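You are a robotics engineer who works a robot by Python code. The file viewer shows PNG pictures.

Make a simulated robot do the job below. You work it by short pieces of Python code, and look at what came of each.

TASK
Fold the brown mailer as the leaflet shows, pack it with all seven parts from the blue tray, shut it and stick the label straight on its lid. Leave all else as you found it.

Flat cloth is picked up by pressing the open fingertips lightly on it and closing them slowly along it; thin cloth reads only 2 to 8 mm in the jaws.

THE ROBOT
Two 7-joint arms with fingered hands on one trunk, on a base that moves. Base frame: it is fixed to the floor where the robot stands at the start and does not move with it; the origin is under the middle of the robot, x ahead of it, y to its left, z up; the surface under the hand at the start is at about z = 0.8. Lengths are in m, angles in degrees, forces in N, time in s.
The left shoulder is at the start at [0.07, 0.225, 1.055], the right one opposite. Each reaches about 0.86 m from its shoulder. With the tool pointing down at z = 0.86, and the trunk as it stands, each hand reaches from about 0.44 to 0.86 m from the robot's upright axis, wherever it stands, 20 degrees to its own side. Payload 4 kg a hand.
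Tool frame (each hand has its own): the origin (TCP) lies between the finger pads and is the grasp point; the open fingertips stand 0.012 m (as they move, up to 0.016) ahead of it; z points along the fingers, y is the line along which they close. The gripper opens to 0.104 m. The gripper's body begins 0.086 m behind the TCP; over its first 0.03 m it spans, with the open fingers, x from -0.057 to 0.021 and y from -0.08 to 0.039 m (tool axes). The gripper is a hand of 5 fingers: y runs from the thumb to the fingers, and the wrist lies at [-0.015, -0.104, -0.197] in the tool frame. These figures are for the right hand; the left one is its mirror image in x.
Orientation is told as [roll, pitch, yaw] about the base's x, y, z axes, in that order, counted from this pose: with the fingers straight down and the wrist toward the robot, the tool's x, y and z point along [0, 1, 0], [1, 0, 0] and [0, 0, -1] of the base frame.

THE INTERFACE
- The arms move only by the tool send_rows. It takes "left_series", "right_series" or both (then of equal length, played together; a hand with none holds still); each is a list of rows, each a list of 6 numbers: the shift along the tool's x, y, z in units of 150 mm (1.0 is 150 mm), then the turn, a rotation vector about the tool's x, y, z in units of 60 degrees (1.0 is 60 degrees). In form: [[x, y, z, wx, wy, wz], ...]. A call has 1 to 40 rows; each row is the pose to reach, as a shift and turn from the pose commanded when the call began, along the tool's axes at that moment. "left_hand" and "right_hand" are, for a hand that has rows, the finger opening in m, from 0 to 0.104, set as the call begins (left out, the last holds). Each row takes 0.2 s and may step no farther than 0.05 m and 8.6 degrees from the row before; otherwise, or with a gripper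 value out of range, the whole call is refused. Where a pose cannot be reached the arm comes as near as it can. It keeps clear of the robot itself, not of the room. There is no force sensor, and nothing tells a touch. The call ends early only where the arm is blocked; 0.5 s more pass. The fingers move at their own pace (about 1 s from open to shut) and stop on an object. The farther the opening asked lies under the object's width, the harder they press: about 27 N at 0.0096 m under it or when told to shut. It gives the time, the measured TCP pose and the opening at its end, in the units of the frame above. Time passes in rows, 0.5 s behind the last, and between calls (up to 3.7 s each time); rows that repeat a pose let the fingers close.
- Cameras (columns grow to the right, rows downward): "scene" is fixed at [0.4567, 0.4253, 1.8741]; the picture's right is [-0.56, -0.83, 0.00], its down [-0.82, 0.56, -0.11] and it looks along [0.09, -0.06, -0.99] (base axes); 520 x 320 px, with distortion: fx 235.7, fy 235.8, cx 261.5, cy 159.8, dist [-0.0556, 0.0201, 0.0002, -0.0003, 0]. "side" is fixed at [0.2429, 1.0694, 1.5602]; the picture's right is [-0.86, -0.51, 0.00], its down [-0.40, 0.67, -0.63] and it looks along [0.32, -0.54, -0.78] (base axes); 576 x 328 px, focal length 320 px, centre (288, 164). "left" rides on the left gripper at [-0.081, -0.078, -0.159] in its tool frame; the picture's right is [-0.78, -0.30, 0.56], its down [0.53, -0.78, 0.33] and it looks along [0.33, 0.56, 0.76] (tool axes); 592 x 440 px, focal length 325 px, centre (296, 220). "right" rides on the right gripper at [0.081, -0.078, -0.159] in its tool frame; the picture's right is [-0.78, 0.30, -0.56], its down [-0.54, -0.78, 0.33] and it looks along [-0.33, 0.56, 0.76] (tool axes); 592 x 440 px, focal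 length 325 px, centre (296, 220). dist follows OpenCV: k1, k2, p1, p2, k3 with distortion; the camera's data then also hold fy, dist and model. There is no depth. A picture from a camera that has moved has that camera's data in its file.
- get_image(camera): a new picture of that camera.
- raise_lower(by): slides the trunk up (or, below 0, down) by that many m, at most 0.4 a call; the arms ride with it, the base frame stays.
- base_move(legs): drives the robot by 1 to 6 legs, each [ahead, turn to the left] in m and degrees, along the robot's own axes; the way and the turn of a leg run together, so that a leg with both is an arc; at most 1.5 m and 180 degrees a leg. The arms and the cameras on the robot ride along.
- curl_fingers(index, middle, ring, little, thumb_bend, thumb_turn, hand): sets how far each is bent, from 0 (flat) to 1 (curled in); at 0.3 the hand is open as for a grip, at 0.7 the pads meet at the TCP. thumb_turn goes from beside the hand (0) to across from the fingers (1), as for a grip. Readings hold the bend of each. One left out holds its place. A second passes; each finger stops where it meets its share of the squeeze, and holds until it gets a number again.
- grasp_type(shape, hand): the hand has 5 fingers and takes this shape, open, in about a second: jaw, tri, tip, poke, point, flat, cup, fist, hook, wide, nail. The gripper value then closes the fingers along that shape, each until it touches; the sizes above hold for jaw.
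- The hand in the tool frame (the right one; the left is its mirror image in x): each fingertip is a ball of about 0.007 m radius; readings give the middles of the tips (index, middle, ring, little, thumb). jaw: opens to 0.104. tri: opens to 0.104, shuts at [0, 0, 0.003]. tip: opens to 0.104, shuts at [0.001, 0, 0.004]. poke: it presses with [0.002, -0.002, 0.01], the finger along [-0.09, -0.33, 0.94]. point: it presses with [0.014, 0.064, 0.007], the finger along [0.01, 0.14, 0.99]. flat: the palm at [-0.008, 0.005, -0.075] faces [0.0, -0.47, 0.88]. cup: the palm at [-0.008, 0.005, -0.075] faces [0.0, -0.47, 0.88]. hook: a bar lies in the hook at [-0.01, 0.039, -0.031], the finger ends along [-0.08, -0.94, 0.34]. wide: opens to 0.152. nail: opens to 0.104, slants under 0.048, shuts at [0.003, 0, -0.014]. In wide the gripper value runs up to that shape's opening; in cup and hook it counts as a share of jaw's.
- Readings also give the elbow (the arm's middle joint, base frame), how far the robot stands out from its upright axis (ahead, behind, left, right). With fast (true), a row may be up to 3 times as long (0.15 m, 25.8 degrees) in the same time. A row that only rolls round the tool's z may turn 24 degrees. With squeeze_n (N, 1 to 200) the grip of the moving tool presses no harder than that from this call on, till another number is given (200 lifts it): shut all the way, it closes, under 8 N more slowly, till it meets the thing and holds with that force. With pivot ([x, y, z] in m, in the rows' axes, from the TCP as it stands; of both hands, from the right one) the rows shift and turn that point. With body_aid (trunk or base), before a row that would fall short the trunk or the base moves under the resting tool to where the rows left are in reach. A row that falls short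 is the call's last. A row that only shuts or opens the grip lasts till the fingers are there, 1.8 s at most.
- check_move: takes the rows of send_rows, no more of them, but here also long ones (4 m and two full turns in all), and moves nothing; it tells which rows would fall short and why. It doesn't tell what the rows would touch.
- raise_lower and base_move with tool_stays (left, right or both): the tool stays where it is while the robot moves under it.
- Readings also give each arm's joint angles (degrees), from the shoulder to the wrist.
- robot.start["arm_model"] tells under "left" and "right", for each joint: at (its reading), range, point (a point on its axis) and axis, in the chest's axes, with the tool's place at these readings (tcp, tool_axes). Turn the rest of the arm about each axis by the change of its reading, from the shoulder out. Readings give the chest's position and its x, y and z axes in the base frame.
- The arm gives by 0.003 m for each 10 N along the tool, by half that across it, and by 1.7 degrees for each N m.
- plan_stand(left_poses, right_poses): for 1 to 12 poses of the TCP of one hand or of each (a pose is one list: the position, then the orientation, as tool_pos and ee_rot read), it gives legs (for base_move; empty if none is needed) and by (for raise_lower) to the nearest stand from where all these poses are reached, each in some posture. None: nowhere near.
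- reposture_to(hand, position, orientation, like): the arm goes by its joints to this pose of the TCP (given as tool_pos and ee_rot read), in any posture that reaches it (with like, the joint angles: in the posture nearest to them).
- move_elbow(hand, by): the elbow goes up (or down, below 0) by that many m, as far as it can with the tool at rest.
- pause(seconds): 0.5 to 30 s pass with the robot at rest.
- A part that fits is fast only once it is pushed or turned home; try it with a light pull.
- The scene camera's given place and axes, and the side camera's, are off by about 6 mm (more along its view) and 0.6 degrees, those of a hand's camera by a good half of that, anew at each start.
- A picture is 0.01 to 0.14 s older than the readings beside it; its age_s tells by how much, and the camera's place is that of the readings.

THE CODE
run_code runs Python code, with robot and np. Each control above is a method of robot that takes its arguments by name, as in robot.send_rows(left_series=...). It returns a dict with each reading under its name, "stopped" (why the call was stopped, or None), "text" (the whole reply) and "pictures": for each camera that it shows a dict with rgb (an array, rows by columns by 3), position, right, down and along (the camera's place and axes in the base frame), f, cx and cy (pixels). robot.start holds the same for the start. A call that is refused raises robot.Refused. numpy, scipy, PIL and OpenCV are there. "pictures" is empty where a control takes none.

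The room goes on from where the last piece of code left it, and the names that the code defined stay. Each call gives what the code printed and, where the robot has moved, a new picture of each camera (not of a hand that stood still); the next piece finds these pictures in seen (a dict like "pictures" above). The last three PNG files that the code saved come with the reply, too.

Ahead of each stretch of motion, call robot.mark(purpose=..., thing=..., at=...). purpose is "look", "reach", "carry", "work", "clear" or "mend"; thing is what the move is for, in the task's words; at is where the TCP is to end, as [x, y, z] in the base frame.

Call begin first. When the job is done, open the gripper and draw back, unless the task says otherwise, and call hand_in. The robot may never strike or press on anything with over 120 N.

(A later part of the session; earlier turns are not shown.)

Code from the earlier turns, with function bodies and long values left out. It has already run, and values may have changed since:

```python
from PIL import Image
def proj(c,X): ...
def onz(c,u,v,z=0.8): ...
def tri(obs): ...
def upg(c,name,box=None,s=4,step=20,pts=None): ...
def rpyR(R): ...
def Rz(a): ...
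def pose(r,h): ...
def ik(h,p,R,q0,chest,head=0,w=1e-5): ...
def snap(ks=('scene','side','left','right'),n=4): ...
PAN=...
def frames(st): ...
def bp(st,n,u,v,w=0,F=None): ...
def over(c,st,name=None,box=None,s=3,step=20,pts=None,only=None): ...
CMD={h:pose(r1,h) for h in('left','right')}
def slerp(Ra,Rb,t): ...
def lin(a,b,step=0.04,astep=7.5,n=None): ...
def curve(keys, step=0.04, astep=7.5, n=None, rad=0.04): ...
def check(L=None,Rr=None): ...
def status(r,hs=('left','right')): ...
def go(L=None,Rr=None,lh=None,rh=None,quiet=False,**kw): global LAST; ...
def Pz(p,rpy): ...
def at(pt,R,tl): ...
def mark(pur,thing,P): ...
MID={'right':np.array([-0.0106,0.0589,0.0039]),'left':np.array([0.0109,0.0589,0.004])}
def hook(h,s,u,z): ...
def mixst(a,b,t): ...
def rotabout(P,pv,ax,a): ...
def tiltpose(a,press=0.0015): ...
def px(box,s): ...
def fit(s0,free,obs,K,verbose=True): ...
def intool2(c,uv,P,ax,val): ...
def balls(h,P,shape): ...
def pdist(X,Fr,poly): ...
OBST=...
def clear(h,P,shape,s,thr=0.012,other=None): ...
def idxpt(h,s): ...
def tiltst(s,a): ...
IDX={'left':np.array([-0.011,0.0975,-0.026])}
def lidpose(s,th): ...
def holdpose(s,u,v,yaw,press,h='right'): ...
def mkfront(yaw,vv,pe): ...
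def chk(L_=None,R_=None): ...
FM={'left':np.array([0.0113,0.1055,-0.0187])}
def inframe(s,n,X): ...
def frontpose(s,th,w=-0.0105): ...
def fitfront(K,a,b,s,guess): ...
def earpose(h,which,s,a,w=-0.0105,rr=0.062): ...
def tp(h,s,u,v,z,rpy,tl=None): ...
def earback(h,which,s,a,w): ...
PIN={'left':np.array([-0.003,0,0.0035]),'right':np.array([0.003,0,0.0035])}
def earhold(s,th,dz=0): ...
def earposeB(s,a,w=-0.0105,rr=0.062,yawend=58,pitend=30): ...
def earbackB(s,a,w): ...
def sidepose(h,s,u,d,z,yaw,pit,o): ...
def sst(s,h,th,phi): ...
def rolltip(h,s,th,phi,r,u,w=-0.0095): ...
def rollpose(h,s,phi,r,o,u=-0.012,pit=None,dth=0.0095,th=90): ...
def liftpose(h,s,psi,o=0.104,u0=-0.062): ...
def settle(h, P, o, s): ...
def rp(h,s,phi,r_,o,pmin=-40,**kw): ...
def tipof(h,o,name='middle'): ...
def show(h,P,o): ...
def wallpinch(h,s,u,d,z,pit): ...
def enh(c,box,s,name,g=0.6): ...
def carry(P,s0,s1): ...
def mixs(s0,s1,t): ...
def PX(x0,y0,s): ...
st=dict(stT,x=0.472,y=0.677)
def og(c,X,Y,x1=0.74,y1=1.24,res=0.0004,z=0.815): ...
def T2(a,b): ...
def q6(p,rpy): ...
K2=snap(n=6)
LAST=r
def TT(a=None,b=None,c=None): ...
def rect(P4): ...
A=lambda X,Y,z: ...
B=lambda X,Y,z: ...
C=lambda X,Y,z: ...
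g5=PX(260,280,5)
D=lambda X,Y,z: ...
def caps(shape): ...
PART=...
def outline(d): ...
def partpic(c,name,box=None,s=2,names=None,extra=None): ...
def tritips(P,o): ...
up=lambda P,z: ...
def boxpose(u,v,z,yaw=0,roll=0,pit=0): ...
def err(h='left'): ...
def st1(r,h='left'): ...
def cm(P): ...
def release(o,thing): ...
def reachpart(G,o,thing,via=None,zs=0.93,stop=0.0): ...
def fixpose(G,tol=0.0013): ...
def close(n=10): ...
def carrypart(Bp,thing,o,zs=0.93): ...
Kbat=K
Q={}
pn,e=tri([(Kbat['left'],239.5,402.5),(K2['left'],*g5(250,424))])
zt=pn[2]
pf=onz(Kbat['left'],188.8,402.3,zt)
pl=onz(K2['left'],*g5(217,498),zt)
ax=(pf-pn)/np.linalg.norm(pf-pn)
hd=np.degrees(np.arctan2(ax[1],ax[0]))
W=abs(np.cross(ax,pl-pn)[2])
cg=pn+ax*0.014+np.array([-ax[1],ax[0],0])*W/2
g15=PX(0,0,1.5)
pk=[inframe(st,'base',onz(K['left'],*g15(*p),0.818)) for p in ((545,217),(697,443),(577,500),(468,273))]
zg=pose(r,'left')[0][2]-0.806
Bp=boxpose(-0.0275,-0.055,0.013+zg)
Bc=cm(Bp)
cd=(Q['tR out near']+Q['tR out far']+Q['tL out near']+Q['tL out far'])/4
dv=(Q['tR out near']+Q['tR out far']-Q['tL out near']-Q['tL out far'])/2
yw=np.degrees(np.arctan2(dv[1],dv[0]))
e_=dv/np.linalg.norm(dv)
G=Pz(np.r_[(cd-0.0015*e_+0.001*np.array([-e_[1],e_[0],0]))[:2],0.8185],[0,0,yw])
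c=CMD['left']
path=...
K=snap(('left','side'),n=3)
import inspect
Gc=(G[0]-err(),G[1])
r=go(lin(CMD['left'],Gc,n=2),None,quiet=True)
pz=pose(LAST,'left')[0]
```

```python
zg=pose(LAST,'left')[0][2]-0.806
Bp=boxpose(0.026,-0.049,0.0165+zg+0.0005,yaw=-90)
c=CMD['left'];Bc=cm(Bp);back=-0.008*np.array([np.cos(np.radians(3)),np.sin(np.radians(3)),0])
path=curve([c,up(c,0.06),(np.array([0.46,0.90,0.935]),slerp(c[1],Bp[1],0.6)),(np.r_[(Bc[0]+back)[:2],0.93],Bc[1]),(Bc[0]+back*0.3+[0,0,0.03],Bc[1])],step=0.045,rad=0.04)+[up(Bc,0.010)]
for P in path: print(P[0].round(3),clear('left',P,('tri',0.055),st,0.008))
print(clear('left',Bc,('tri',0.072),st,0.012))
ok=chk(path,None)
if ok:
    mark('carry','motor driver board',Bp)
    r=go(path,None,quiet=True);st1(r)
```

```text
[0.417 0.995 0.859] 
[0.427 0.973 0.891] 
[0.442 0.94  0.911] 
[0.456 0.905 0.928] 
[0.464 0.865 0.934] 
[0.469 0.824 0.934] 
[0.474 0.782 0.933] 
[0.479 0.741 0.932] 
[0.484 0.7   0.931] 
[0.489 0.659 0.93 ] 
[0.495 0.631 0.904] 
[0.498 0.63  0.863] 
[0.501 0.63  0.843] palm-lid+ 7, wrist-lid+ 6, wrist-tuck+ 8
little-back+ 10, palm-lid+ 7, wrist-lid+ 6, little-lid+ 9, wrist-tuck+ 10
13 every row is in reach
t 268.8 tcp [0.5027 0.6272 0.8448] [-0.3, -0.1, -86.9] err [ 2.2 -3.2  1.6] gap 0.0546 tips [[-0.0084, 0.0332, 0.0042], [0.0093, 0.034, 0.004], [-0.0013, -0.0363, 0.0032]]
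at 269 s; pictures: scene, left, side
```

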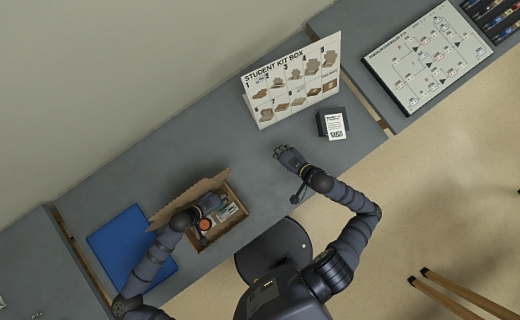

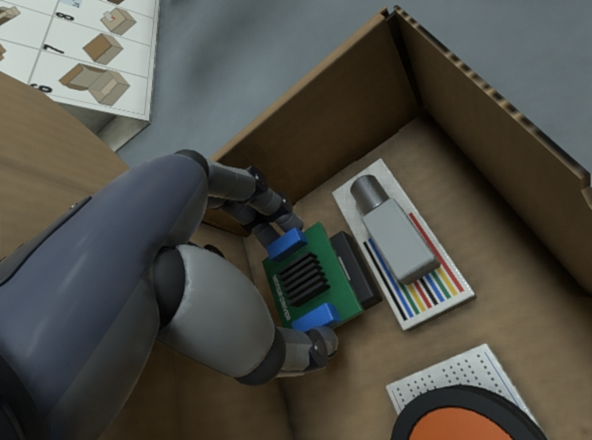

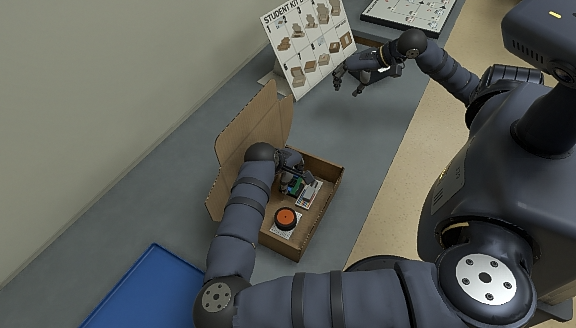

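```python
e=err();T=(Bp[0]-e*[1,0.5,1]+[-0.001,0,-0.0008],Bp[1])
mark('carry','motor driver board',Bp)
r=go(lin(CMD['left'],T,n=1),None,quiet=True);st1(r)
print(pose(r,'left')[0]-Bp[0])
release(0.072,'motor driver board')
```

```text
t 269.3 tcp [0.4985 0.6288 0.8325] [-0.3, -0.1, -86.9] err [ 1.1 -2.2  1.7] gap 0.0546 tips [[-0.0084, 0.0332, 0.0042], [0.0093, 0.034, 0.004], [-0.0013, -0.0363, 0.0032]]
[-0.00202883 -0.00062789 -0.0007    ]
t 270.8 tcp [0.4985 0.6289 0.8324] [-0.2, -0.1, -86.9] err [ 1.1 -2.1  1.6] gap 0.0729 tips [[-0.0091, 0.042, 0.0038], [0.0092, 0.0427, 0.0034], [0.0001, -0.0444, 0.0031]]
at 271 s; pictures: scene, left, side
```

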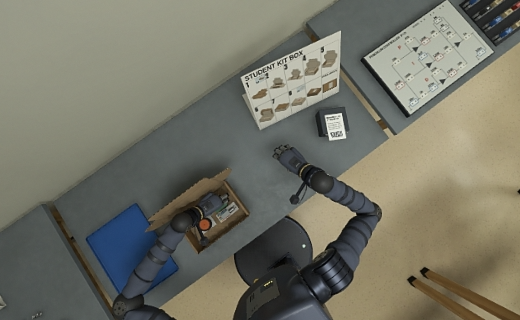

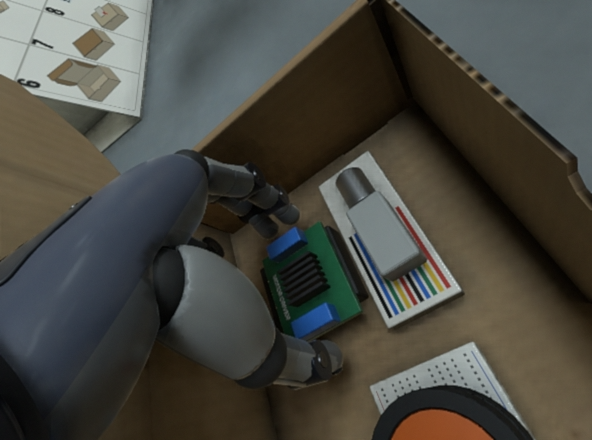

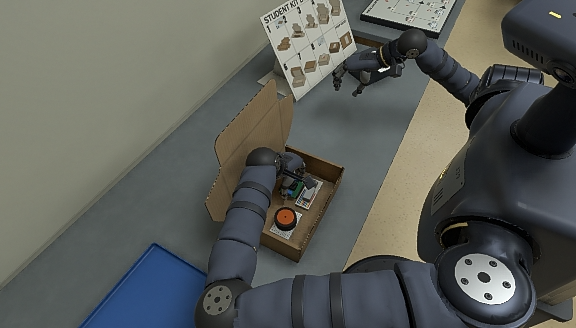

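```python
c=CMD['left']
path=curve([c,(c[0]+back*0.3+[0,0,0.03],c[1]),(c[0]+back*3+[0,0,0.125],c[1])],step=0.045)
print([clear('left',P,('tri',0.072),st,0.005) for P in path])
assert chk(path,None)
mark('clear','motor driver board',path[-1])
r=go(path,None)
for k,v in PAN.items(): print(k,v)
print(OBST, FM, IDX, MID, PIN)
```

```text
['', '', '']
3 every row is in reach
l tcp [0.4734 0.6322 0.9535] [0.0, 0.0, -86.9] err mm [ 0.   2.4 -2.3] deg [0.  0.  0.1] gap 0.0729 q [89.1, 33.8, -86.9, 111.2, 99.2, -56.6, -15.0] 
   tips [[-0.0091, 0.042, 0.0038], [0.0092, 0.0427, 0.0034], [0.0248, -0.0072, -0.0554], [0.0367, -0.0094, -0.0632], [-0.0017, -0.0438, 0.0032]]
r tcp [0.4953 0.306  0.938 ] [0.2, -12.6, 12.3] err mm [-0.8 -0.5 -0.5] deg [0.1 0.  0. ] gap 0.0402 q [-8.0, 50.6, 23.0, 137.3, 53.0, -77.9, 16.7] 
   tips [[0.0055, 0.0273, 0.0039], [-0.0107, 0.0268, 0.0037], [-0.0261, 0.0284, -0.0001], [-0.0428, 0.03, -0.012], [0.0001, -0.0282, 0.0028]]
t 271.9 stopped None chest [0.0441, 0.6203, 1.1395]
base (None, None, None, [(-0.0865, -0.1325), (0.0865, -0.1325), (0.0865, 0.1325), (-0.0865, 0.1325)])
front ('base', (-0.0865, 0), (0, 1), [(-0.0865, -0.13), (-0.0865, 0.13), (-0.164, 0.13), (-0.164, -0.13)])
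back ('base', (0.0865, 0), (0, -1), [(0.0865, -0.13), (0.0865, 0.13), (0.163, 0.13), (0.163, -0.13)])
lid ('back', (0.163, 0), (0, -1), [(0.163, -0.121), (0.163, 0.121), (0.331, 0.121), (0.331, -0.121)])
tuck ('lid', (0.331, 0), (0, -1), [(0.331, -0.117), (0.331, 0.117), (0.387, 0.116), (0.399, 0.111), (0.404, 0.099), (0.404, -0.099), (0.399, -0.111), (0.387, -0.116)])
ebL ('back', (0, 0.13), (1, 0), [(0.089, 0.13), (0.089, 0.211), (0.146, 0.211), (0.158, 0.187), (0.161, 0.13)])
efL ('front', (0, 0.13), (1, 0), [(-0.089, 0.13), (-0.089, 0.211), (-0.146, 0.211), (-0.158, 0.187), (-0.161, 0.13)])
dustL ('lid', (0, 0.121), (1, 0), [(0.166, 0.121), (0.168, 0.136), (0.176, 0.149), (0.187, 0.16), (0.236, 0.19), (0.301, 0.19), (0.325, 0.121)])
outL ('base', (0, 0.1325), (1, 0), [(-0.088, 0.1325), (0.088, 0.1325), (0.088, 0.211), (-0.088, 0.211)])
stpL ('outL', (0, 0.211), (1, 0), [(-0.084, 0.211), (0.084, 0.211), (0.084, 0.217), (-0.084, 0.217)])
innL ('stpL', (0, 0.217), (1, 0), [(-0.084, 0.217), (0.084, 0.217), (0.0805, 0.293), (-0.0805, 0.293)])
ebR ('back', (0, -0.13), (-1, 0), [(0.089, -0.13), (0.089, -0.211), (0.146, -0.211), (0.158, -0.187), (0.161, -0.13)])
efR ('front', (0, -0.13), (-1, 0), [(-0.089, -0.13), (-0.089, -0.211), (-0.146, -0.211), (-0.158, -0.187), (-0.161, -0.13)])
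dustR ('lid', (0, -0.121), (-1, 0), [(0.166, -0.121), (0.168, -0.136), (0.176, -0.149), (0.187, -0.16), (0.236, -0.19), (0.301, -0.19), (0.325, -0.121)])
outR ('base', (0, -0.1325), (-1, 0), [(-0.088, -0.1325), (0.088, -0.1325), (0.088, -0.211), (-0.088, -0.211)])
stpR ('outR', (0, -0.211), (-1, 0), [(-0.084, -0.211), (0.084, -0.211), (0.084, -0.217), (-0.084, -0.217)])
innR ('stpR', (0, -0.217), (-1, 0), [(-0.084, -0.217), (0.084, -0.217), (0.0805, -0.293), (-0.0805, -0.293)])
{'leaflet': ([0.625, -0.13, 0.8], [0.85, 0.295, 1.08]), 'dispenser': ([0.43, -0.09, 0.8], [0.6, 0.085, 0.89])} {'left': array([ 0.0113,  0.1055, -0.0187]), 'right': array([-0.0113,  0.1055, -0.0187])} {'left': array([-0.011 ,  0.0975, -0.026 ]), 'right': array([ 0.011 ,  0.0975, -0.026 ])} {'right': array([-0.0106,  0.0589,  0.0039]), 'left': array([0.0109, 0.0589, 0.004 ])} {'left': array([-0.003 ,  0.    ,  0.0035]), 'right': array([0.003 , 0.    , 0.0035])}
at 272 s; pictures: scene, left, side
```

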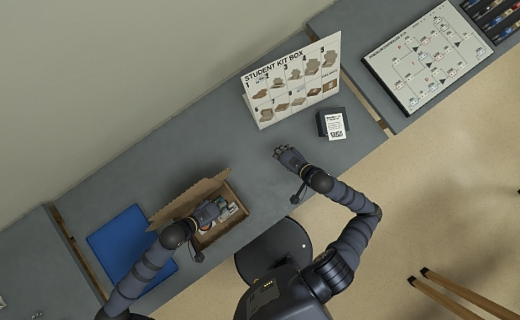

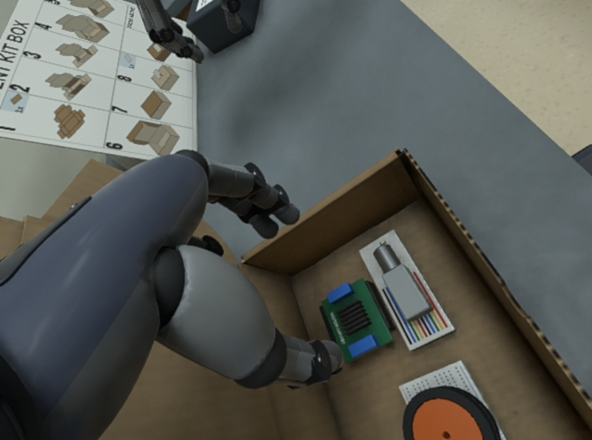

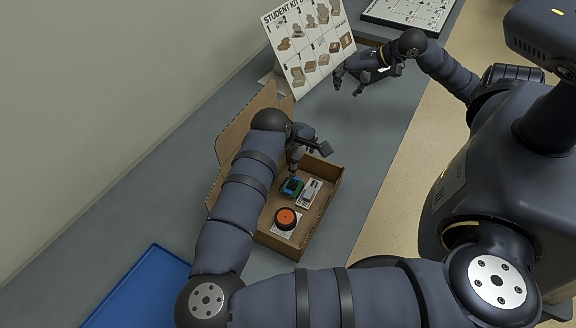

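```python
import types
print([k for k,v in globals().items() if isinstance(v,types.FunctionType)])
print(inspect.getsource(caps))
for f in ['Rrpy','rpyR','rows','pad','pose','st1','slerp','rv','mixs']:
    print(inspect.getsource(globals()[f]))
print({k:v for k,v in LAST.items() if k not in('pictures','text')})
K=snap();K5=K
over(K['side'],st,'a.png',(170,50,400,300),4)
over(K['scene'],st,'b.png',(70,130,300,320),4)
```

```text
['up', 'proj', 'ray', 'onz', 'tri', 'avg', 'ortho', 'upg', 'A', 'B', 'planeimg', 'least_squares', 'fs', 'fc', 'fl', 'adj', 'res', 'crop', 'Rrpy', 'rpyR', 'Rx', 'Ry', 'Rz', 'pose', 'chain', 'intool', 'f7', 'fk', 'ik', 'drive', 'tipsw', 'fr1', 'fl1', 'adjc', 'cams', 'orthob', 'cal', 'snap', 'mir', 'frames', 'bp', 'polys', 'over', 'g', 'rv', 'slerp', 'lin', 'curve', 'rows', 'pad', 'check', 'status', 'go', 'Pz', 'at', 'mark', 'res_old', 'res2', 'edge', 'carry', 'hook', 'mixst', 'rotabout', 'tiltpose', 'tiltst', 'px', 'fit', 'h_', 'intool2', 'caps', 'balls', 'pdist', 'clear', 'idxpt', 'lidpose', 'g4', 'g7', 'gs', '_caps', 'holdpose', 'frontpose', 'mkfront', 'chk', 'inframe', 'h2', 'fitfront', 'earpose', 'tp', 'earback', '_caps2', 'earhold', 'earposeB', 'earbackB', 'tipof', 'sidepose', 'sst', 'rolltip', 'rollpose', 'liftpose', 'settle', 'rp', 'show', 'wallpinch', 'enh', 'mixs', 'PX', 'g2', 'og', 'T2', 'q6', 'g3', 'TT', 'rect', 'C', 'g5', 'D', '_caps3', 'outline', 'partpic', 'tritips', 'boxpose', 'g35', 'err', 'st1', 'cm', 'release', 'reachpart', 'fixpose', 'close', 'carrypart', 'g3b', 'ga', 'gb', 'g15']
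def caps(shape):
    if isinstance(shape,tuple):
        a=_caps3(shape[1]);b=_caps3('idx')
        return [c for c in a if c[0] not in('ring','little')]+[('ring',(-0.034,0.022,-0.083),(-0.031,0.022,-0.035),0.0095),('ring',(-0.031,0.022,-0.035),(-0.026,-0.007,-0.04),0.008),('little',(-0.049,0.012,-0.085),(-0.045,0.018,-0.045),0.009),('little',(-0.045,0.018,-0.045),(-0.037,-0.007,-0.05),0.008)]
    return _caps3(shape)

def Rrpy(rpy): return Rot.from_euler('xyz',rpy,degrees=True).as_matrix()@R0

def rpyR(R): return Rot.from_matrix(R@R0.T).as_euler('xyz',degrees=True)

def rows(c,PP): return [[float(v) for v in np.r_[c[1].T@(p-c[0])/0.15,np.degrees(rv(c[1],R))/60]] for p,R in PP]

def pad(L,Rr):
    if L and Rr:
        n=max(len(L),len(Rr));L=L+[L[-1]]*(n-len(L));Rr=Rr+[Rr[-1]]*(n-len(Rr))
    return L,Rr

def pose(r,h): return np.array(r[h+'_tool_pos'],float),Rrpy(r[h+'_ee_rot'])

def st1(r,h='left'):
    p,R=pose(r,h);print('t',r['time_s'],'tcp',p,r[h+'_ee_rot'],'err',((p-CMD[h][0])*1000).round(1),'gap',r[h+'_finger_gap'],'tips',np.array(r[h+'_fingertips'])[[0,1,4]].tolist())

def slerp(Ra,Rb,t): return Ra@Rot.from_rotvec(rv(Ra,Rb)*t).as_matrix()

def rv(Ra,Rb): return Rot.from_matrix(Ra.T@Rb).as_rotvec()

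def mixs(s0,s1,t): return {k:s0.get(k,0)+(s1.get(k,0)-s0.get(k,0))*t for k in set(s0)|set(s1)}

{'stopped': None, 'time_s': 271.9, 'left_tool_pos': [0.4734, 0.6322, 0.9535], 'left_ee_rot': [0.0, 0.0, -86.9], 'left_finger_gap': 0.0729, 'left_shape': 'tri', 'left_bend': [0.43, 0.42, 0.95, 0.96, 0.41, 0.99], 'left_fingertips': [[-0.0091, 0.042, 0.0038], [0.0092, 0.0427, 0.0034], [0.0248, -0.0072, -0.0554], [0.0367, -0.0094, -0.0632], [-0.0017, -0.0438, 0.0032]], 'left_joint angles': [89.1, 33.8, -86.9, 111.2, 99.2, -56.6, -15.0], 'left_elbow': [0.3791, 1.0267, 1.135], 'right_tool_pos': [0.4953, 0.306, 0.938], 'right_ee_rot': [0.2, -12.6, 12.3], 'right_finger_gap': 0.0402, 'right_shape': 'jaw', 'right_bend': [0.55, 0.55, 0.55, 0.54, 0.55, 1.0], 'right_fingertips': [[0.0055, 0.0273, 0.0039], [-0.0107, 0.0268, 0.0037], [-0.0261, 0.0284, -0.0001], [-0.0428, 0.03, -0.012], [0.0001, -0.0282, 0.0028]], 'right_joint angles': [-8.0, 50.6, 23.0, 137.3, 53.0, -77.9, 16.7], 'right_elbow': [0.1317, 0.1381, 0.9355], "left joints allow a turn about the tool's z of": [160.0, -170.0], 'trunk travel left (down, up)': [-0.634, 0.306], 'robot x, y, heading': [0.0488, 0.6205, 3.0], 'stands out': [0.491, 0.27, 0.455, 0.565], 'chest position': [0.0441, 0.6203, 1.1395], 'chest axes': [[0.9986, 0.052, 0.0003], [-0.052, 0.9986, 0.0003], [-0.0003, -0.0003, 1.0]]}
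at 272 s; pictures: a.png, b.png
```

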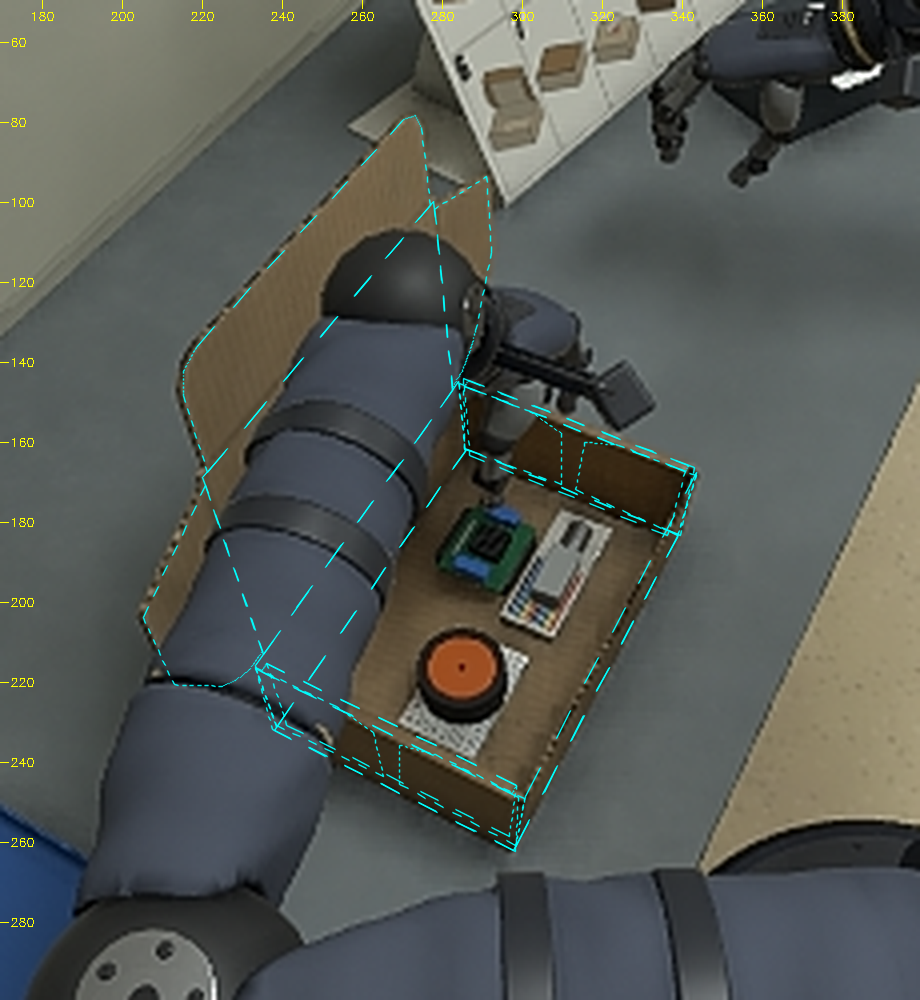

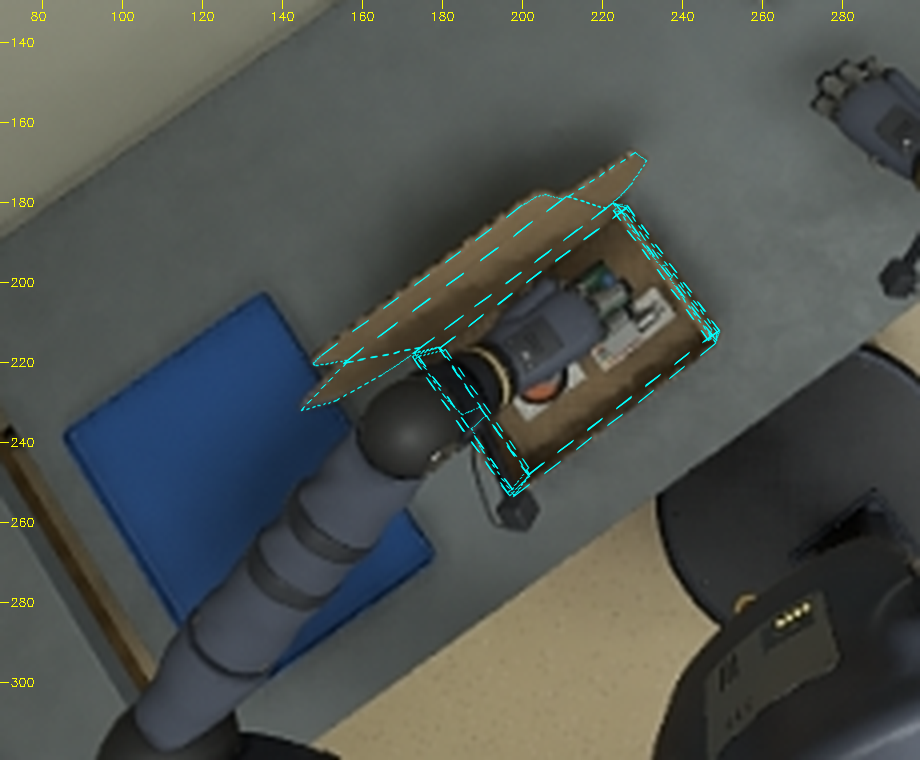

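```python
print(caps('flat'))
print(robot.start['arm_model'])
try:
    import mujoco;print('mujoco')
except Exception as e: print(e)
```

```text
[('palm', (0.0, -0.045, -0.125), (0.006, 0.018, -0.085), 0.02), ('palm', (-0.015, -0.045, -0.125), (-0.015, 0.018, -0.087), 0.022), ('palm', (-0.03, -0.045, -0.125), (-0.042, 0.008, -0.088), 0.018), ('wrist', (-0.015, -0.056, -0.134), (-0.015, -0.09, -0.178), 0.04), ('wrist', (-0.015, -0.104, -0.197), (-0.015, -0.104, -0.198), 0.052), ('cam', (0.086, -0.086, -0.17), (0.086, -0.086, -0.171), 0.026), ('cam', (0.086, -0.086, -0.17), (0, -0.07, -0.15), 0.01), ('index', (0.011, 0.026, -0.08), (0.0115, 0.065, -0.05), 0.0095), ('index', (0.0115, 0.065, -0.05), (0.0118, 0.0965, -0.0249), 0.0075), ('middle', (-0.011, 0.026, -0.08), (-0.011, 0.066, -0.048), 0.0095), ('middle', (-0.011, 0.066, -0.048), (-0.0107, 0.1026, -0.0152), 0.0075), ('ring', (-0.034, 0.02, -0.085), (-0.034, 0.059, -0.053), 0.0095), ('ring', (-0.034, 0.059, -0.053), (-0.0335, 0.0929, -0.0194), 0.0075), ('little', (-0.054, 0.011, -0.09), (-0.055, 0.043, -0.06), 0.009), ('little', (-0.055, 0.043, -0.06), (-0.056, 0.067, -0.028), 0.0075), ('thumb', (0.012, -0.025, -0.095), (0.035, 0.01, -0.07), 0.016), ('thumb', (0.035, 0.01, -0.07), (0.042, 0.056, -0.047), 0.01)]
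{'left': {'at': [-4.27, 67.3, 56.81, 137.2, 87.78, -111.21, 29.4], 'range': [[-66.0, 170.0], [-23.0, 147.0], [-147.0, 147.0], [2.0, 144.0], [-164.0, 164.0], [-115.0, 115.0], [-172.0, 172.0]], 'point': [[0.0699, 0.1548, 0.0001], [0.0699, 0.2248, 0.0001], [0.067, 0.3161, -0.038], [0.0725, 0.5357, -0.1122], [0.1237, 0.5076, -0.0296], [0.2145, 0.4111, 0.1344], [0.2476, 0.4111, 0.0904]], 'axis': [[0.0, -1.0, -0.0002], [0.9972, 0.0, -0.0743], [0.0287, -0.9226, 0.3846], [0.7971, -0.2111, -0.5658], [-0.4309, 0.4577, -0.7777], [-0.392, -0.8712, -0.2955], [-0.6019, -0.0001, 0.7986]], 'slides': [False, False, False, False, False, False, False], 'tcp': [0.3189, 0.3961, -0.0629], 'tool_axes': [[0.0, 1.0, 0.0001], [1.0, 0.0, 0.0001], [0.0001, 0.0001, -1.0]]}, 'right': {'at': [63.27, -5.16, -33.99, 84.97, 11.04, -109.4, 36.57], 'range': [[-66.0, 170.0], [-23.0, 147.0], [-147.0, 147.0], [2.0, 144.0], [-164.0, 164.0], [-115.0, 115.0], [-172.0, 172.0]], 'point': [[0.0699, -0.1552, 0.0], [0.0699, -0.2252, 0.0], [0.1579, -0.2163, -0.0443], [0.37, -0.1844, -0.1325], [0.4273, -0.1278, -0.0712], [0.5125, -0.0092, 0.0808], [0.5457, -0.0092, 0.0369]], 'axis': [[0.0, -1.0, -0.0002], [-0.4497, 0.0002, -0.8932], [0.8896, 0.09, -0.4479], [0.318, -0.8259, 0.4656], [0.4046, 0.5624, 0.7211], [0.4763, -0.8028, 0.3588], [0.6019, 0.0001, -0.7986]], 'slides': [False, False, False, False, False, False, False], 'tcp': [0.617, 0.0058, -0.1164], 'tool_axes': [[-0.0005, 1.0, -0.0002], [1.0, 0.0005, 0.0001], [0.0001, -0.0002, -1.0]]}}
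mujoco
at 272 s; pictures: none, as the robot has not moved
```

```python
_caps4=caps
def caps(shape):
    if shape!='two': return _caps4(shape)
    a=_caps4('flat');b=_caps4(('tri',0.06))
    return [c for c in a if c[0] not in('ring','little')]+[c for c in b if c[0] in('ring','little')]
SG={'left':1,'right':-1}
fT=np.array([0,0.792,0.611]);fT/=np.linalg.norm(fT);nT=np.array([0,-fT[2],fT[1]])
def unit(a): a=np.array(a,float);return a/np.linalg.norm(a)
def flatR(F,N):
    F=unit(F);N=unit(N-F*(F@N));return np.c_[np.cross(F,N),F,N]@np.c_[[1,0,0],fT,nT].T
def padpt(back,rad=0.0078):  # point on the pad line of index+middle, 'back' behind middle tip centre
    return fT*(0.0721-back)+nT*(-0.079+rad)
def lidax(s):
    R,_=frames(s)['lid'];return R[:,0],R[:,1],R[:,2]   # h, v, d
def cs(a): return np.cos(np.radians(a))
def sn(a): return np.sin(np.radians(a))
def tuckpress(s,th,dep,tilt,v=0.05,yaw=0,back=0.033,dd=0):
    s2=dict(s,tuck=th);p=bp(s2,'tuck',0.404,v,-0.0015*sn(th)*2)
    eu=Rz(s['yaw'])[:,0]
    F=Rz(s['yaw']+yaw)@np.array([cs(tilt),0,-sn(tilt)])
    return at(p+[0,0,-dep]-eu*dd,flatR(F,np.array([0,0,-1.])),padpt(back))
def flappress(h,s,th,dep,conv=18,hh=0.108,back=0.036,dd=0):
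    sg=SG[h];n='dustL' if sg>0 else 'dustR';s2=dict(s);s2[n]=th
    eh,ev,ed=lidax(s);p=bp(s2,n,0.163+hh,sg*0.19,-0.003*sn(th))
    F=-ed*cs(conv)-sg*ev*sn(conv)
    return at(p-sg*ev*dep+ed*dd,flatR(F,-sg*ev),padpt(back))
def corner(h,s,a_t,d_t,ang,o,hh=0.122):
    # thumb tip centre at (a_t inward, d_t depth) from the side crease; ang = lean of tool z toward the flap side
    sg=SG[h];eh,ev,ed=lidax(s);ea=-sg*ev
    z=ea*cs(ang)+ed*sn(ang);y=ea*sn(ang)-ed*cs(ang);R=np.c_[np.cross(y,z),y,z]
    p=bp(s,'lid',0.163+hh,sg*0.121,0)+ea*a_t+ed*d_t
    return at(p,R,tipof(h,o,'thumb'))
def beta(s,b): return dict(s,lid=180-s['back']-b)
s0=dict(st,tuck=61,dustL=96,dustR=96)
seqL=[tuckpress(st,0,-0.01,10),tuckpress(st,50,0,0),tuckpress(st,100,0,0),flappress('left',st,0,-0.02),flappress('left',st,95,0),corner('left',s0,-0.05,0.03,32,0.053)]+[corner('left',beta(s0,b),-0.0055,0.046,32,0.053) for b in(93,70,50,33)]
seqR=[flappress('right',st,0,-0.02),flappress('right',st,95,0),corner('right',s0,-0.05,0.03,32,0.053)]+[corner('right',beta(s0,b),-0.0055,0.046,32,0.053) for b in(93,70,50,33)]
for P in seqL+seqR: print(P[0].round(3),rpyR(P[1]).round(0))
def trace(h,seq,chest,head,q=None,start=None):
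    q=np.array(LAST[h+'_joint angles'],float) if q is None else q
    cur=start
    out=[]
    for P in seq:
        for Q in (lin(cur,P,0.08,20) if cur is not None else [P]):
            q,e,el=ik(h,Q[0],Q[1],q,chest,head)
        cur=P;out.append((q.round(0),round(e*1000,1),el.round(2)))
    return out
for bk,dz in[(0.08,0.0),(0.15,0.0),(0.15,0.08)]:
    chest=np.array(LAST['chest position'])+[-bk*cs(3),-bk*sn(3),dz]
    print('---',bk,dz)
    for h,seq in(('left',seqL),('right',seqR)):
        for o in trace(h,seq,chest,3.0,start=(CMD[h][0]+[-bk,0,dz],CMD[h][1])): print(h[0],*o)
```

```text
[0.523 0.73  1.069] [  0. -28.   3.]
[0.479 0.727 1.03 ] [  0. -38.   3.]
[0.458 0.726 0.972] [  0. -38.   3.]
[0.504 0.832 0.992] [-89.   3.  23.]
[0.44  0.737 0.996] [-89.   3.  23.]
[0.562 0.837 1.003] [-92.   3. -29.]
[0.548 0.792 1.004] [-92.   3. -29.]
[0.501 0.789 0.991] [-79. -17. -31.]
[0.467 0.787 0.965] [-66. -33. -36.]
[0.446 0.786 0.935] [-51. -45. -46.]
[0.52  0.526 0.992] [ 89.   3. -17.]
[0.447 0.614 0.996] [ 89.   3. -17.]
[0.578 0.527 1.003] [92.  3. 35.]
[0.559 0.571 1.004] [92.  3. 35.]
[0.512 0.568 0.991] [ 79. -17.  37.]
[0.478 0.567 0.965] [ 66. -33.  42.]
[0.458 0.566 0.935] [ 51. -45.  52.]
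--- 0.08 0.0
l [ 90.  36. -79. 123.  31. -92.  81.] 0.0 [0.29 1.04 1.14]
l [ 83.  37. -88. 136.  10. -99.  90.] 0.0 [0.29 1.04 1.11]
l [  77.   37.  -95.  138.   -1. -101.   94.] 0.0 [0.28 1.04 1.08]
l [ 19.  65. -35. 117. -15.  -6. 170.] 0.0 [0.07 1.14 1.  ]
l [ 18.  59. -43. 134. -18. -26. 163.] 0.0 [0.08 1.12 0.97]
l [ 72.  40. -83.  46.  -4.  79. 170.] 0.0 [0.26 1.06 1.06]
l [ 71.  43. -83.  59.  -4.  69. 170.] 0.0 [0.25 1.07 1.06]
l [ 65.  50. -77.  73.  -6.  64. 147.] 0.0 [0.22 1.09 1.05]
l [ 57.  54. -72.  80.  -7.  62. 125.] 0.0 [0.19 1.11 1.03]
l [ 51.  55. -68.  83.  -9.  63. 106.] 0.0 [0.17 1.11 1.02]
r [  7.   3.   7. 120.  54. -54.  54.] 0.0 [0.1  0.38 0.81]
r [ -5.  -9.  -6. 133.  35. -53.  56.] 0.0 [0.03 0.45 0.81]
r [ 48.  10.   7.  55.  93. -96.  17.] 0.0 [0.3  0.35 0.94]
r [ 43.   6.   5.  64.  91. -92.  21.] 0.0 [0.29 0.37 0.91]
r [ 35.   5.   7.  77.  93. -93.   3.] 0.0 [0.25 0.38 0.88]
r [ 28.   4.   9.  85.  94. -94. -16.] 0.0 [0.22 0.38 0.86]
r [ 24.   3.  10.  88.  95. -96. -35.] 0.0 [0.2  0.38 0.85]
--- 0.15 0.0
l [ 90.  34. -79. 109.  31. -82.  75.] 0.0 [0.23 1.02 1.14]
l [ 82.  37. -85. 123.  11. -87.  85.] 0.0 [0.22 1.04 1.1 ]
l [ 76.  37. -90. 125.   1. -88.  90.] 0.0 [0.21 1.04 1.07]
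l [ 38.  59. -50. 103.  12.  -2. 145.] 0.0 [0.06 1.12 1.  ]
l [ 26.  51. -42. 121.   1. -21. 145.] 0.0 [0.05 1.09 0.95]
l [ 76.  20. -88.   7.  -1.  94. 170.] 18.9 [0.25 0.95 1.06]
l [ 76.  16. -88.   7.  -1.  94. 169.] 0.4 [0.26 0.93 1.06]
l [ 72.  36. -83.  47.  -3.  76. 146.] 0.0 [0.21 1.03 1.05]
l [ 66.  42. -78.  58.  -5.  72. 125.] 0.0 [0.18 1.06 1.04]
l [ 61.  44. -74.  63.  -7.  71. 107.] 0.0 [0.16 1.07 1.02]
r [ 17.   3.   5. 106.  54. -51.  50.] 0.0 [0.09 0.38 0.83]
r [  7.  -9.  -4. 120.  37. -52.  56.] 0.0 [0.03 0.45 0.82]
r [ 73.  10.   6.   7.  86. -94.  -7.] 7.8 [0.29 0.35 1.06]
r [ 74.   6.   6.   4.  85. -93.  -9.] 7.4 [0.3  0.37 1.07]
r [ 49.   4.   9.  53.  88. -94.  -8.] 0.0 [0.24 0.38 0.94]
r [ 41.   3.  10.  63.  90. -96. -25.] 0.0 [0.21 0.38 0.91]
r [ 36.   2.  11.  68.  91. -97. -42.] 0.0 [0.19 0.39 0.89]
--- 0.15 0.08
l [ 76.  33. -78. 110.  18. -80.  76.] 0.0 [0.22 1.02 1.16]
l [ 68.  36. -84. 120.  -3. -83.  86.] 0.0 [0.2  1.03 1.12]
l [ 62.  36. -89. 120. -13. -83.  91.] 0.0 [0.19 1.03 1.09]
l [ 26.  51. -42.  94.  -3.   5. 149.] 0.0 [0.05 1.09 1.03]
l [ 14.  44. -38. 112.  -9. -11. 144.] 0.0 [0.02 1.06 0.98]
l [ 68.  20. -68.   7. -20.  91. 165.] 34.3 [0.24 0.95 1.11]
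l [ 68.  16. -71.   7. -17.  91. 164.] 16.4 [0.25 0.93 1.1 ]
l [ 62.  26. -68.  29. -17.  85. 142.] 0.0 [0.22 0.98 1.08]
l [ 55.  33. -63.  44. -18.  80. 123.] 0.0 [0.18 1.02 1.06]
l [ 49.  35. -60.  48. -20.  80. 104.] 0.0 [0.16 1.02 1.04]
r [ 12.   2.   6.  97.  65. -45.  34.] 0.0 [0.06 0.38 0.9 ]
r [  0. -10.  -1. 112.  49. -43.  38.] 0.0 [-0.01  0.45  0.89]
r [ 66.  10.   3.   7.  89. -91. -13.] 23.4 [0.28 0.35 1.11]
r [ 66.   7.  -3.   7.  94. -90. -14.] 8.5 [0.28 0.37 1.1 ]
r [ 48.   7.  -0.  39.  97. -91. -23.] 0.0 [0.24 0.36 1.02]
r [ 40.   7.   2.  51.  98. -92. -39.] 0.0 [0.2  0.36 0.98]
r [ 35.   7.   3.  54.  98. -93. -57.] 0.0 [0.18 0.36 0.96]
at 272 s; pictures: none, as the robot has not moved
```

```python
A0=tuckpress(st,0,-0.012,8,dd=-0.006)
mark('reach','tuck flap of the lid',A0)
r=robot.base_move(legs=[[-0.10,0]]);LAST=r
print(r['stopped'],r['robot x, y, heading'])
r=robot.curl_fingers(index=0,middle=0,ring=1,little=1,thumb_bend=0,thumb_turn=0,hand='left');LAST=r
for h in('left','right'): CMD[h]=pose(r,h)
status(r);print(r['left_bend'])
```

```text
None [-0.0549, 0.6173, 3.0]
l tcp [0.3743 0.6267 0.9541] [-0.1, 0.0, -86.8] err mm [0. 0. 0.] deg [0. 0. 0.] gap 0.1256 q [89.1, 33.7, -86.9, 111.1, 99.3, -56.6, -15.0] 
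   tips [[-0.0091, 0.0639, -0.0017], [0.0102, 0.0689, 0.0024], [0.0254, -0.0103, -0.062], [0.0357, -0.0096, -0.0666], [-0.0162, -0.0763, -0.0077]]
r tcp [0.3977 0.3012 0.9387] [0.1, -12.6, 12.3] err mm [0. 0. 0.] deg [0. 0. 0.] gap 0.0402 q [-8.0, 50.6, 23.0, 137.3, 53.0, -77.9, 16.7] 
   tips [[0.0055, 0.0273, 0.0039], [-0.0107, 0.0268, 0.0037], [-0.0261, 0.0284, -0.0001], [-0.0428, 0.03, -0.012], [0.0001, -0.0282, 0.0028]]
t 274.9 stopped None chest [-0.0535, 0.615, 1.1396]
[0.28, 0.25, 1.0, 1.0, 0.08, 0.9]
at 275 s; pictures: scene, right, left, side
```

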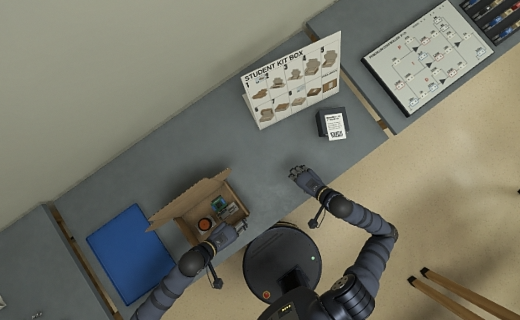

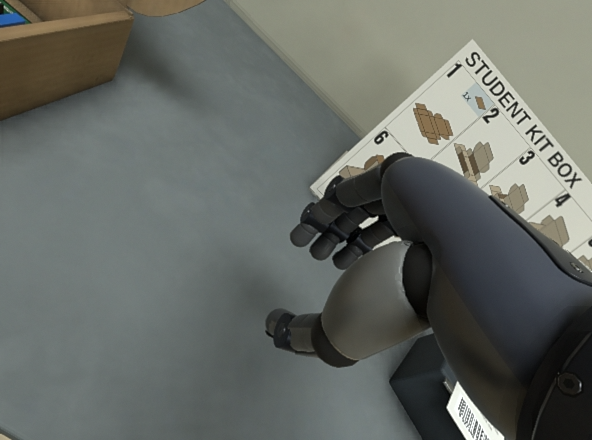

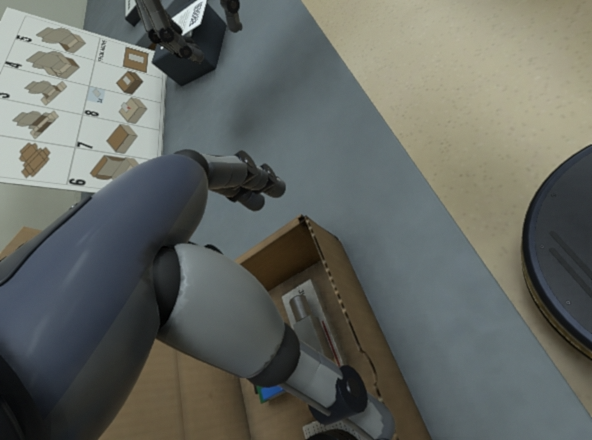

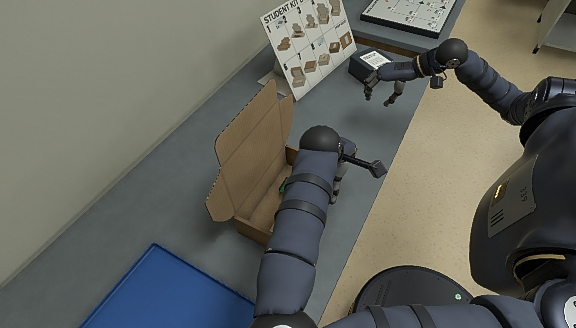

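```python
c=CMD['left']
pl=curve([c,(np.array([0.43,0.69,1.085]),slerp(c[1],A0[1],0.6)),(A0[0]+[-0.035,0,0.012],A0[1]),A0],step=0.045,rad=0.05)
SR=flappress('right',st,0,-0.03,dd=-0.012)
c=CMD['right']
pr=curve([c,(np.array([0.44,0.42,0.99]),slerp(c[1],SR[1],0.6)),SR],n=len(pl),rad=0.05)
for a,b in zip(pl,pr): print(a[0].round(3),clear('left',a,'two',st,0.015),'|',b[0].round(3),clear('right',b,'two',st,0.015,other=('left',a,'two')))
check(pl,pr)
chest=np.array(LAST['chest position'])
for h,p in(('left',pl),('right',pr)): print(trace(h,p,chest,3.0)[::3])
```

```text
[0.382 0.635 0.972]  | [0.403 0.316 0.945] 
[0.389 0.644 0.989]  | [0.409 0.332 0.952] 
[0.397 0.652 1.006]  | [0.414 0.347 0.958] 
[0.404 0.66  1.024]  | [0.419 0.362 0.965] 
[0.411 0.669 1.041]  | [0.425 0.377 0.972] 
[0.419 0.677 1.057]  | [0.431 0.393 0.978] 
[0.428 0.686 1.069]  | [0.439 0.409 0.983] 
[0.439 0.694 1.077]  | [0.45  0.425 0.987] 
[0.45  0.702 1.082]  | [0.463 0.443 0.99 ] 
[0.463 0.71  1.083]  | [0.479 0.461 0.991] 
[0.477 0.718 1.082]  | [0.497 0.479 0.991] 
[0.495 0.726 1.08 ] middle-tuck- 12 | [0.515 0.498 0.991] 
[0.531 0.73  1.069] index-tuck- 12, middle-tuck- 10, thumb-tuck+ 13 | [0.533 0.517 0.992] 
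13 rows: every row is in reach
left fingertips at the last pose, as now bent (base frame): [[0.586, 0.723, 1.101], [0.59, 0.743, 1.1], [0.49, 0.752, 1.117], [0.487, 0.763, 1.121], [0.461, 0.71, 1.036]]
right fingertips at the last pose, as now bent (base frame): [[0.559, 0.513, 0.997], [0.558, 0.513, 0.98], [0.557, 0.509, 0.964], [0.555, 0.496, 0.948], [0.506, 0.527, 0.994]]
[(array([ 91.,  37., -86., 115.,  95., -55.,  -6.]), np.float64(0.0), array([0.27, 1.04, 1.15])), (array([ 96.,  44., -84., 123.,  78., -54.,  22.]), np.float64(0.0), array([0.24, 1.07, 1.17])), (array([ 99.,  46., -81., 128.,  61., -64.,  49.]), np.float64(0.0), array([0.23, 1.08, 1.18])), (array([ 98.,  43., -82., 129.,  45., -78.,  71.]), np.float64(0.0), array([0.25, 1.06, 1.18])), (array([ 95.,  36., -86., 119.,  31., -86.,  84.]), np.float64(0.0), array([0.27, 1.04, 1.16]))]
[(array([ -5.,  49.,  22., 136.,  56., -78.,  20.]), np.float64(0.0), array([0.04, 0.14, 0.93])), (array([  1.,  42.,  20., 133.,  62., -76.,  31.]), np.float64(0.0), array([0.06, 0.17, 0.9 ])), (array([  4.,  33.,  17., 130.,  62., -72.,  42.]), np.float64(0.0), array([0.08, 0.21, 0.87])), (array([  8.,  20.,  11., 125.,  59., -64.,  50.]), np.float64(0.0), array([0.1 , 0.28, 0.84])), (array([ 11.,   5.,   6., 114.,  56., -52.,  53.]), np.float64(0.0), array([0.11, 0.37, 0.82]))]
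at 275 s; pictures: scene, side
```

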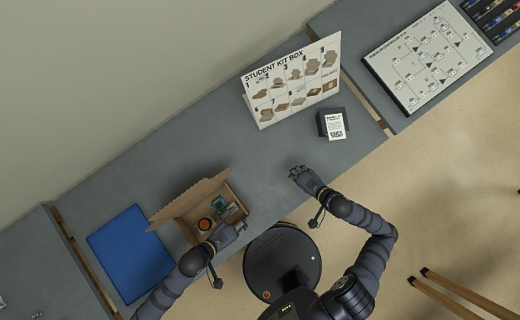

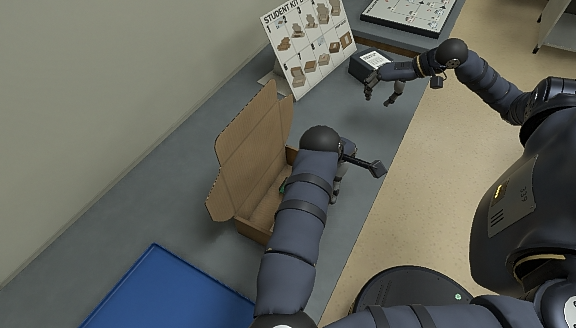

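```python
r=robot.get_image(camera='left')
print({k:v for k,v in r.items() if k not in('pictures',)})
Image.fromarray(r['pictures']['left']['rgb']).save('a.png')
```

```text
{'stopped': None, 'text': 'taken', 'taken': ''}
at 275 s; pictures: a.png
```

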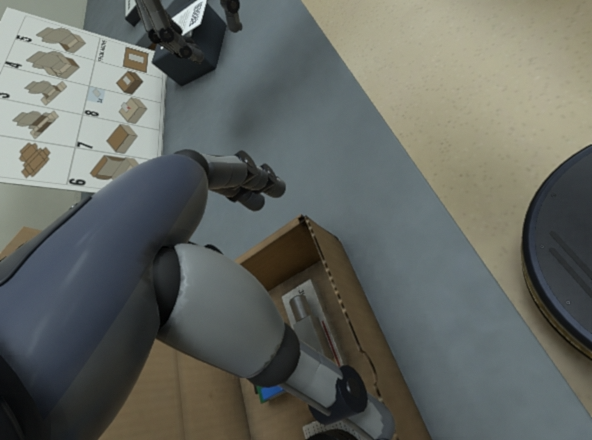

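```python
mark('reach','tuck flap of the lid',A0)
r=go(pl[:11],pr[:11],squeeze_n=200,quiet=True)
print(r['left_bend'])
r=robot.curl_fingers(index=0,middle=0,ring=1,little=1,thumb_bend=0,thumb_turn=0,hand='left')
r=robot.curl_fingers(index=0,middle=0,ring=1,little=1,thumb_bend=0,thumb_turn=0,hand='right');LAST=r
status(r);print(r['left_bend'],r['right_bend'],r['left_elbow'],r['right_elbow'])
```

```text
[0.0, 0.0, 1.0, 1.0, 0.01, 0.06]
l tcp [0.4742 0.7161 1.0804] [2.7, -26.5, -9.3] err mm [-2.7 -1.9 -1.5] deg [-0.1  0.1 -0.4] gap 0.1689 q [99.2, 40.9, -84.5, 128.6, 40.3, -82.0, 78.0] 
   tips [[-0.0114, 0.0952, -0.025], [0.0106, 0.1064, -0.0196], [0.0254, -0.0103, -0.062], [0.0357, -0.0096, -0.0666], [-0.107, -0.0475, -0.0899]]
r tcp [0.4965 0.4802 0.9898] [76.2, -1.9, -14.4] err mm [-0.6  0.8 -1.3] deg [0.2 0.  0. ] gap 0.1446 q [8.8, 15.9, 8.6, 121.6, 57.5, -59.5, 51.8] 
   tips [[0.0108, 0.0784, -0.0082], [-0.0098, 0.0816, -0.0024], [-0.0245, -0.0155, -0.0218], [-0.0339, -0.0099, -0.0258], [0.044, -0.0769, -0.0129]]
t 279.9 stopped None chest [-0.054, 0.6154, 1.1375]
[0.0, 0.0, 1.0, 1.0, 0.01, 0.04] [0.16, 0.17, 0.81, 0.8, 0.06, 0.69] [0.2539, 1.0549, 1.1813] [0.1013, 0.3049, 0.8281]
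at 280 s; pictures: scene, right, left, side
```

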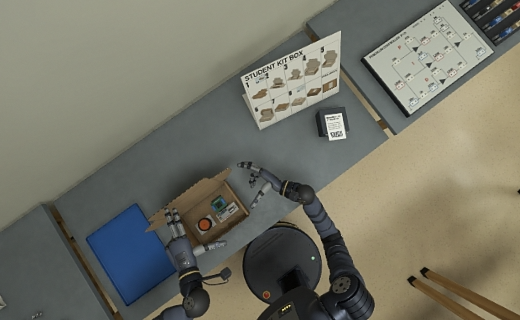

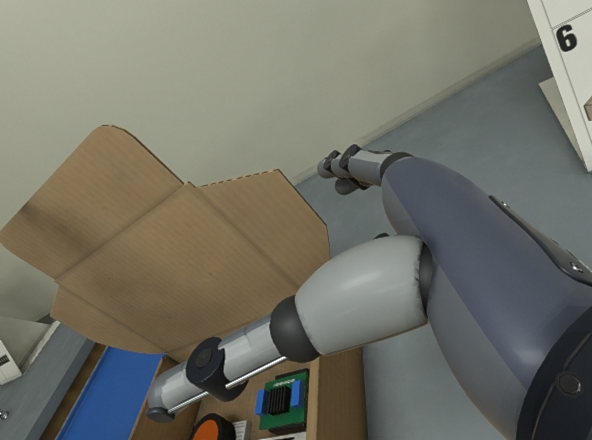

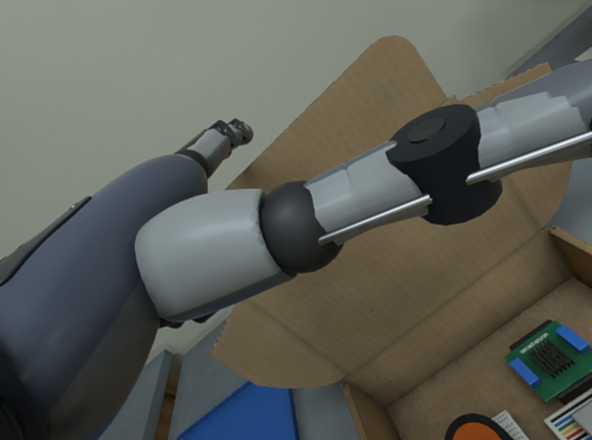

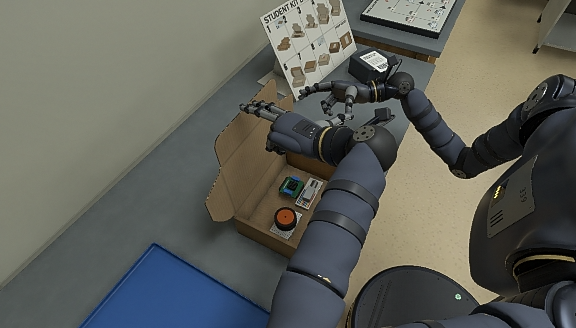

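```python
def caps(shape):
    if shape!='two': return _caps4(shape)
    a=_caps4('flat');b=_caps4(('tri',0.06))
    return [c for c in a if c[0] not in('ring','little','thumb')]+[c for c in b if c[0] in('ring','little')]+[('thumb',(0.01,-0.03,-0.1),(0.055,-0.038,-0.095),0.017),('thumb',(0.055,-0.038,-0.095),(0.107,-0.0475,-0.09),0.009)]
K=snap();K6=K
over(K['right'],st,'a.png',(0,100,400,440),3)
over(K['left'],st,'b.png',(180,20,592,440),2.5)
```

```text
at 280 s; pictures: a.png, b.png
```

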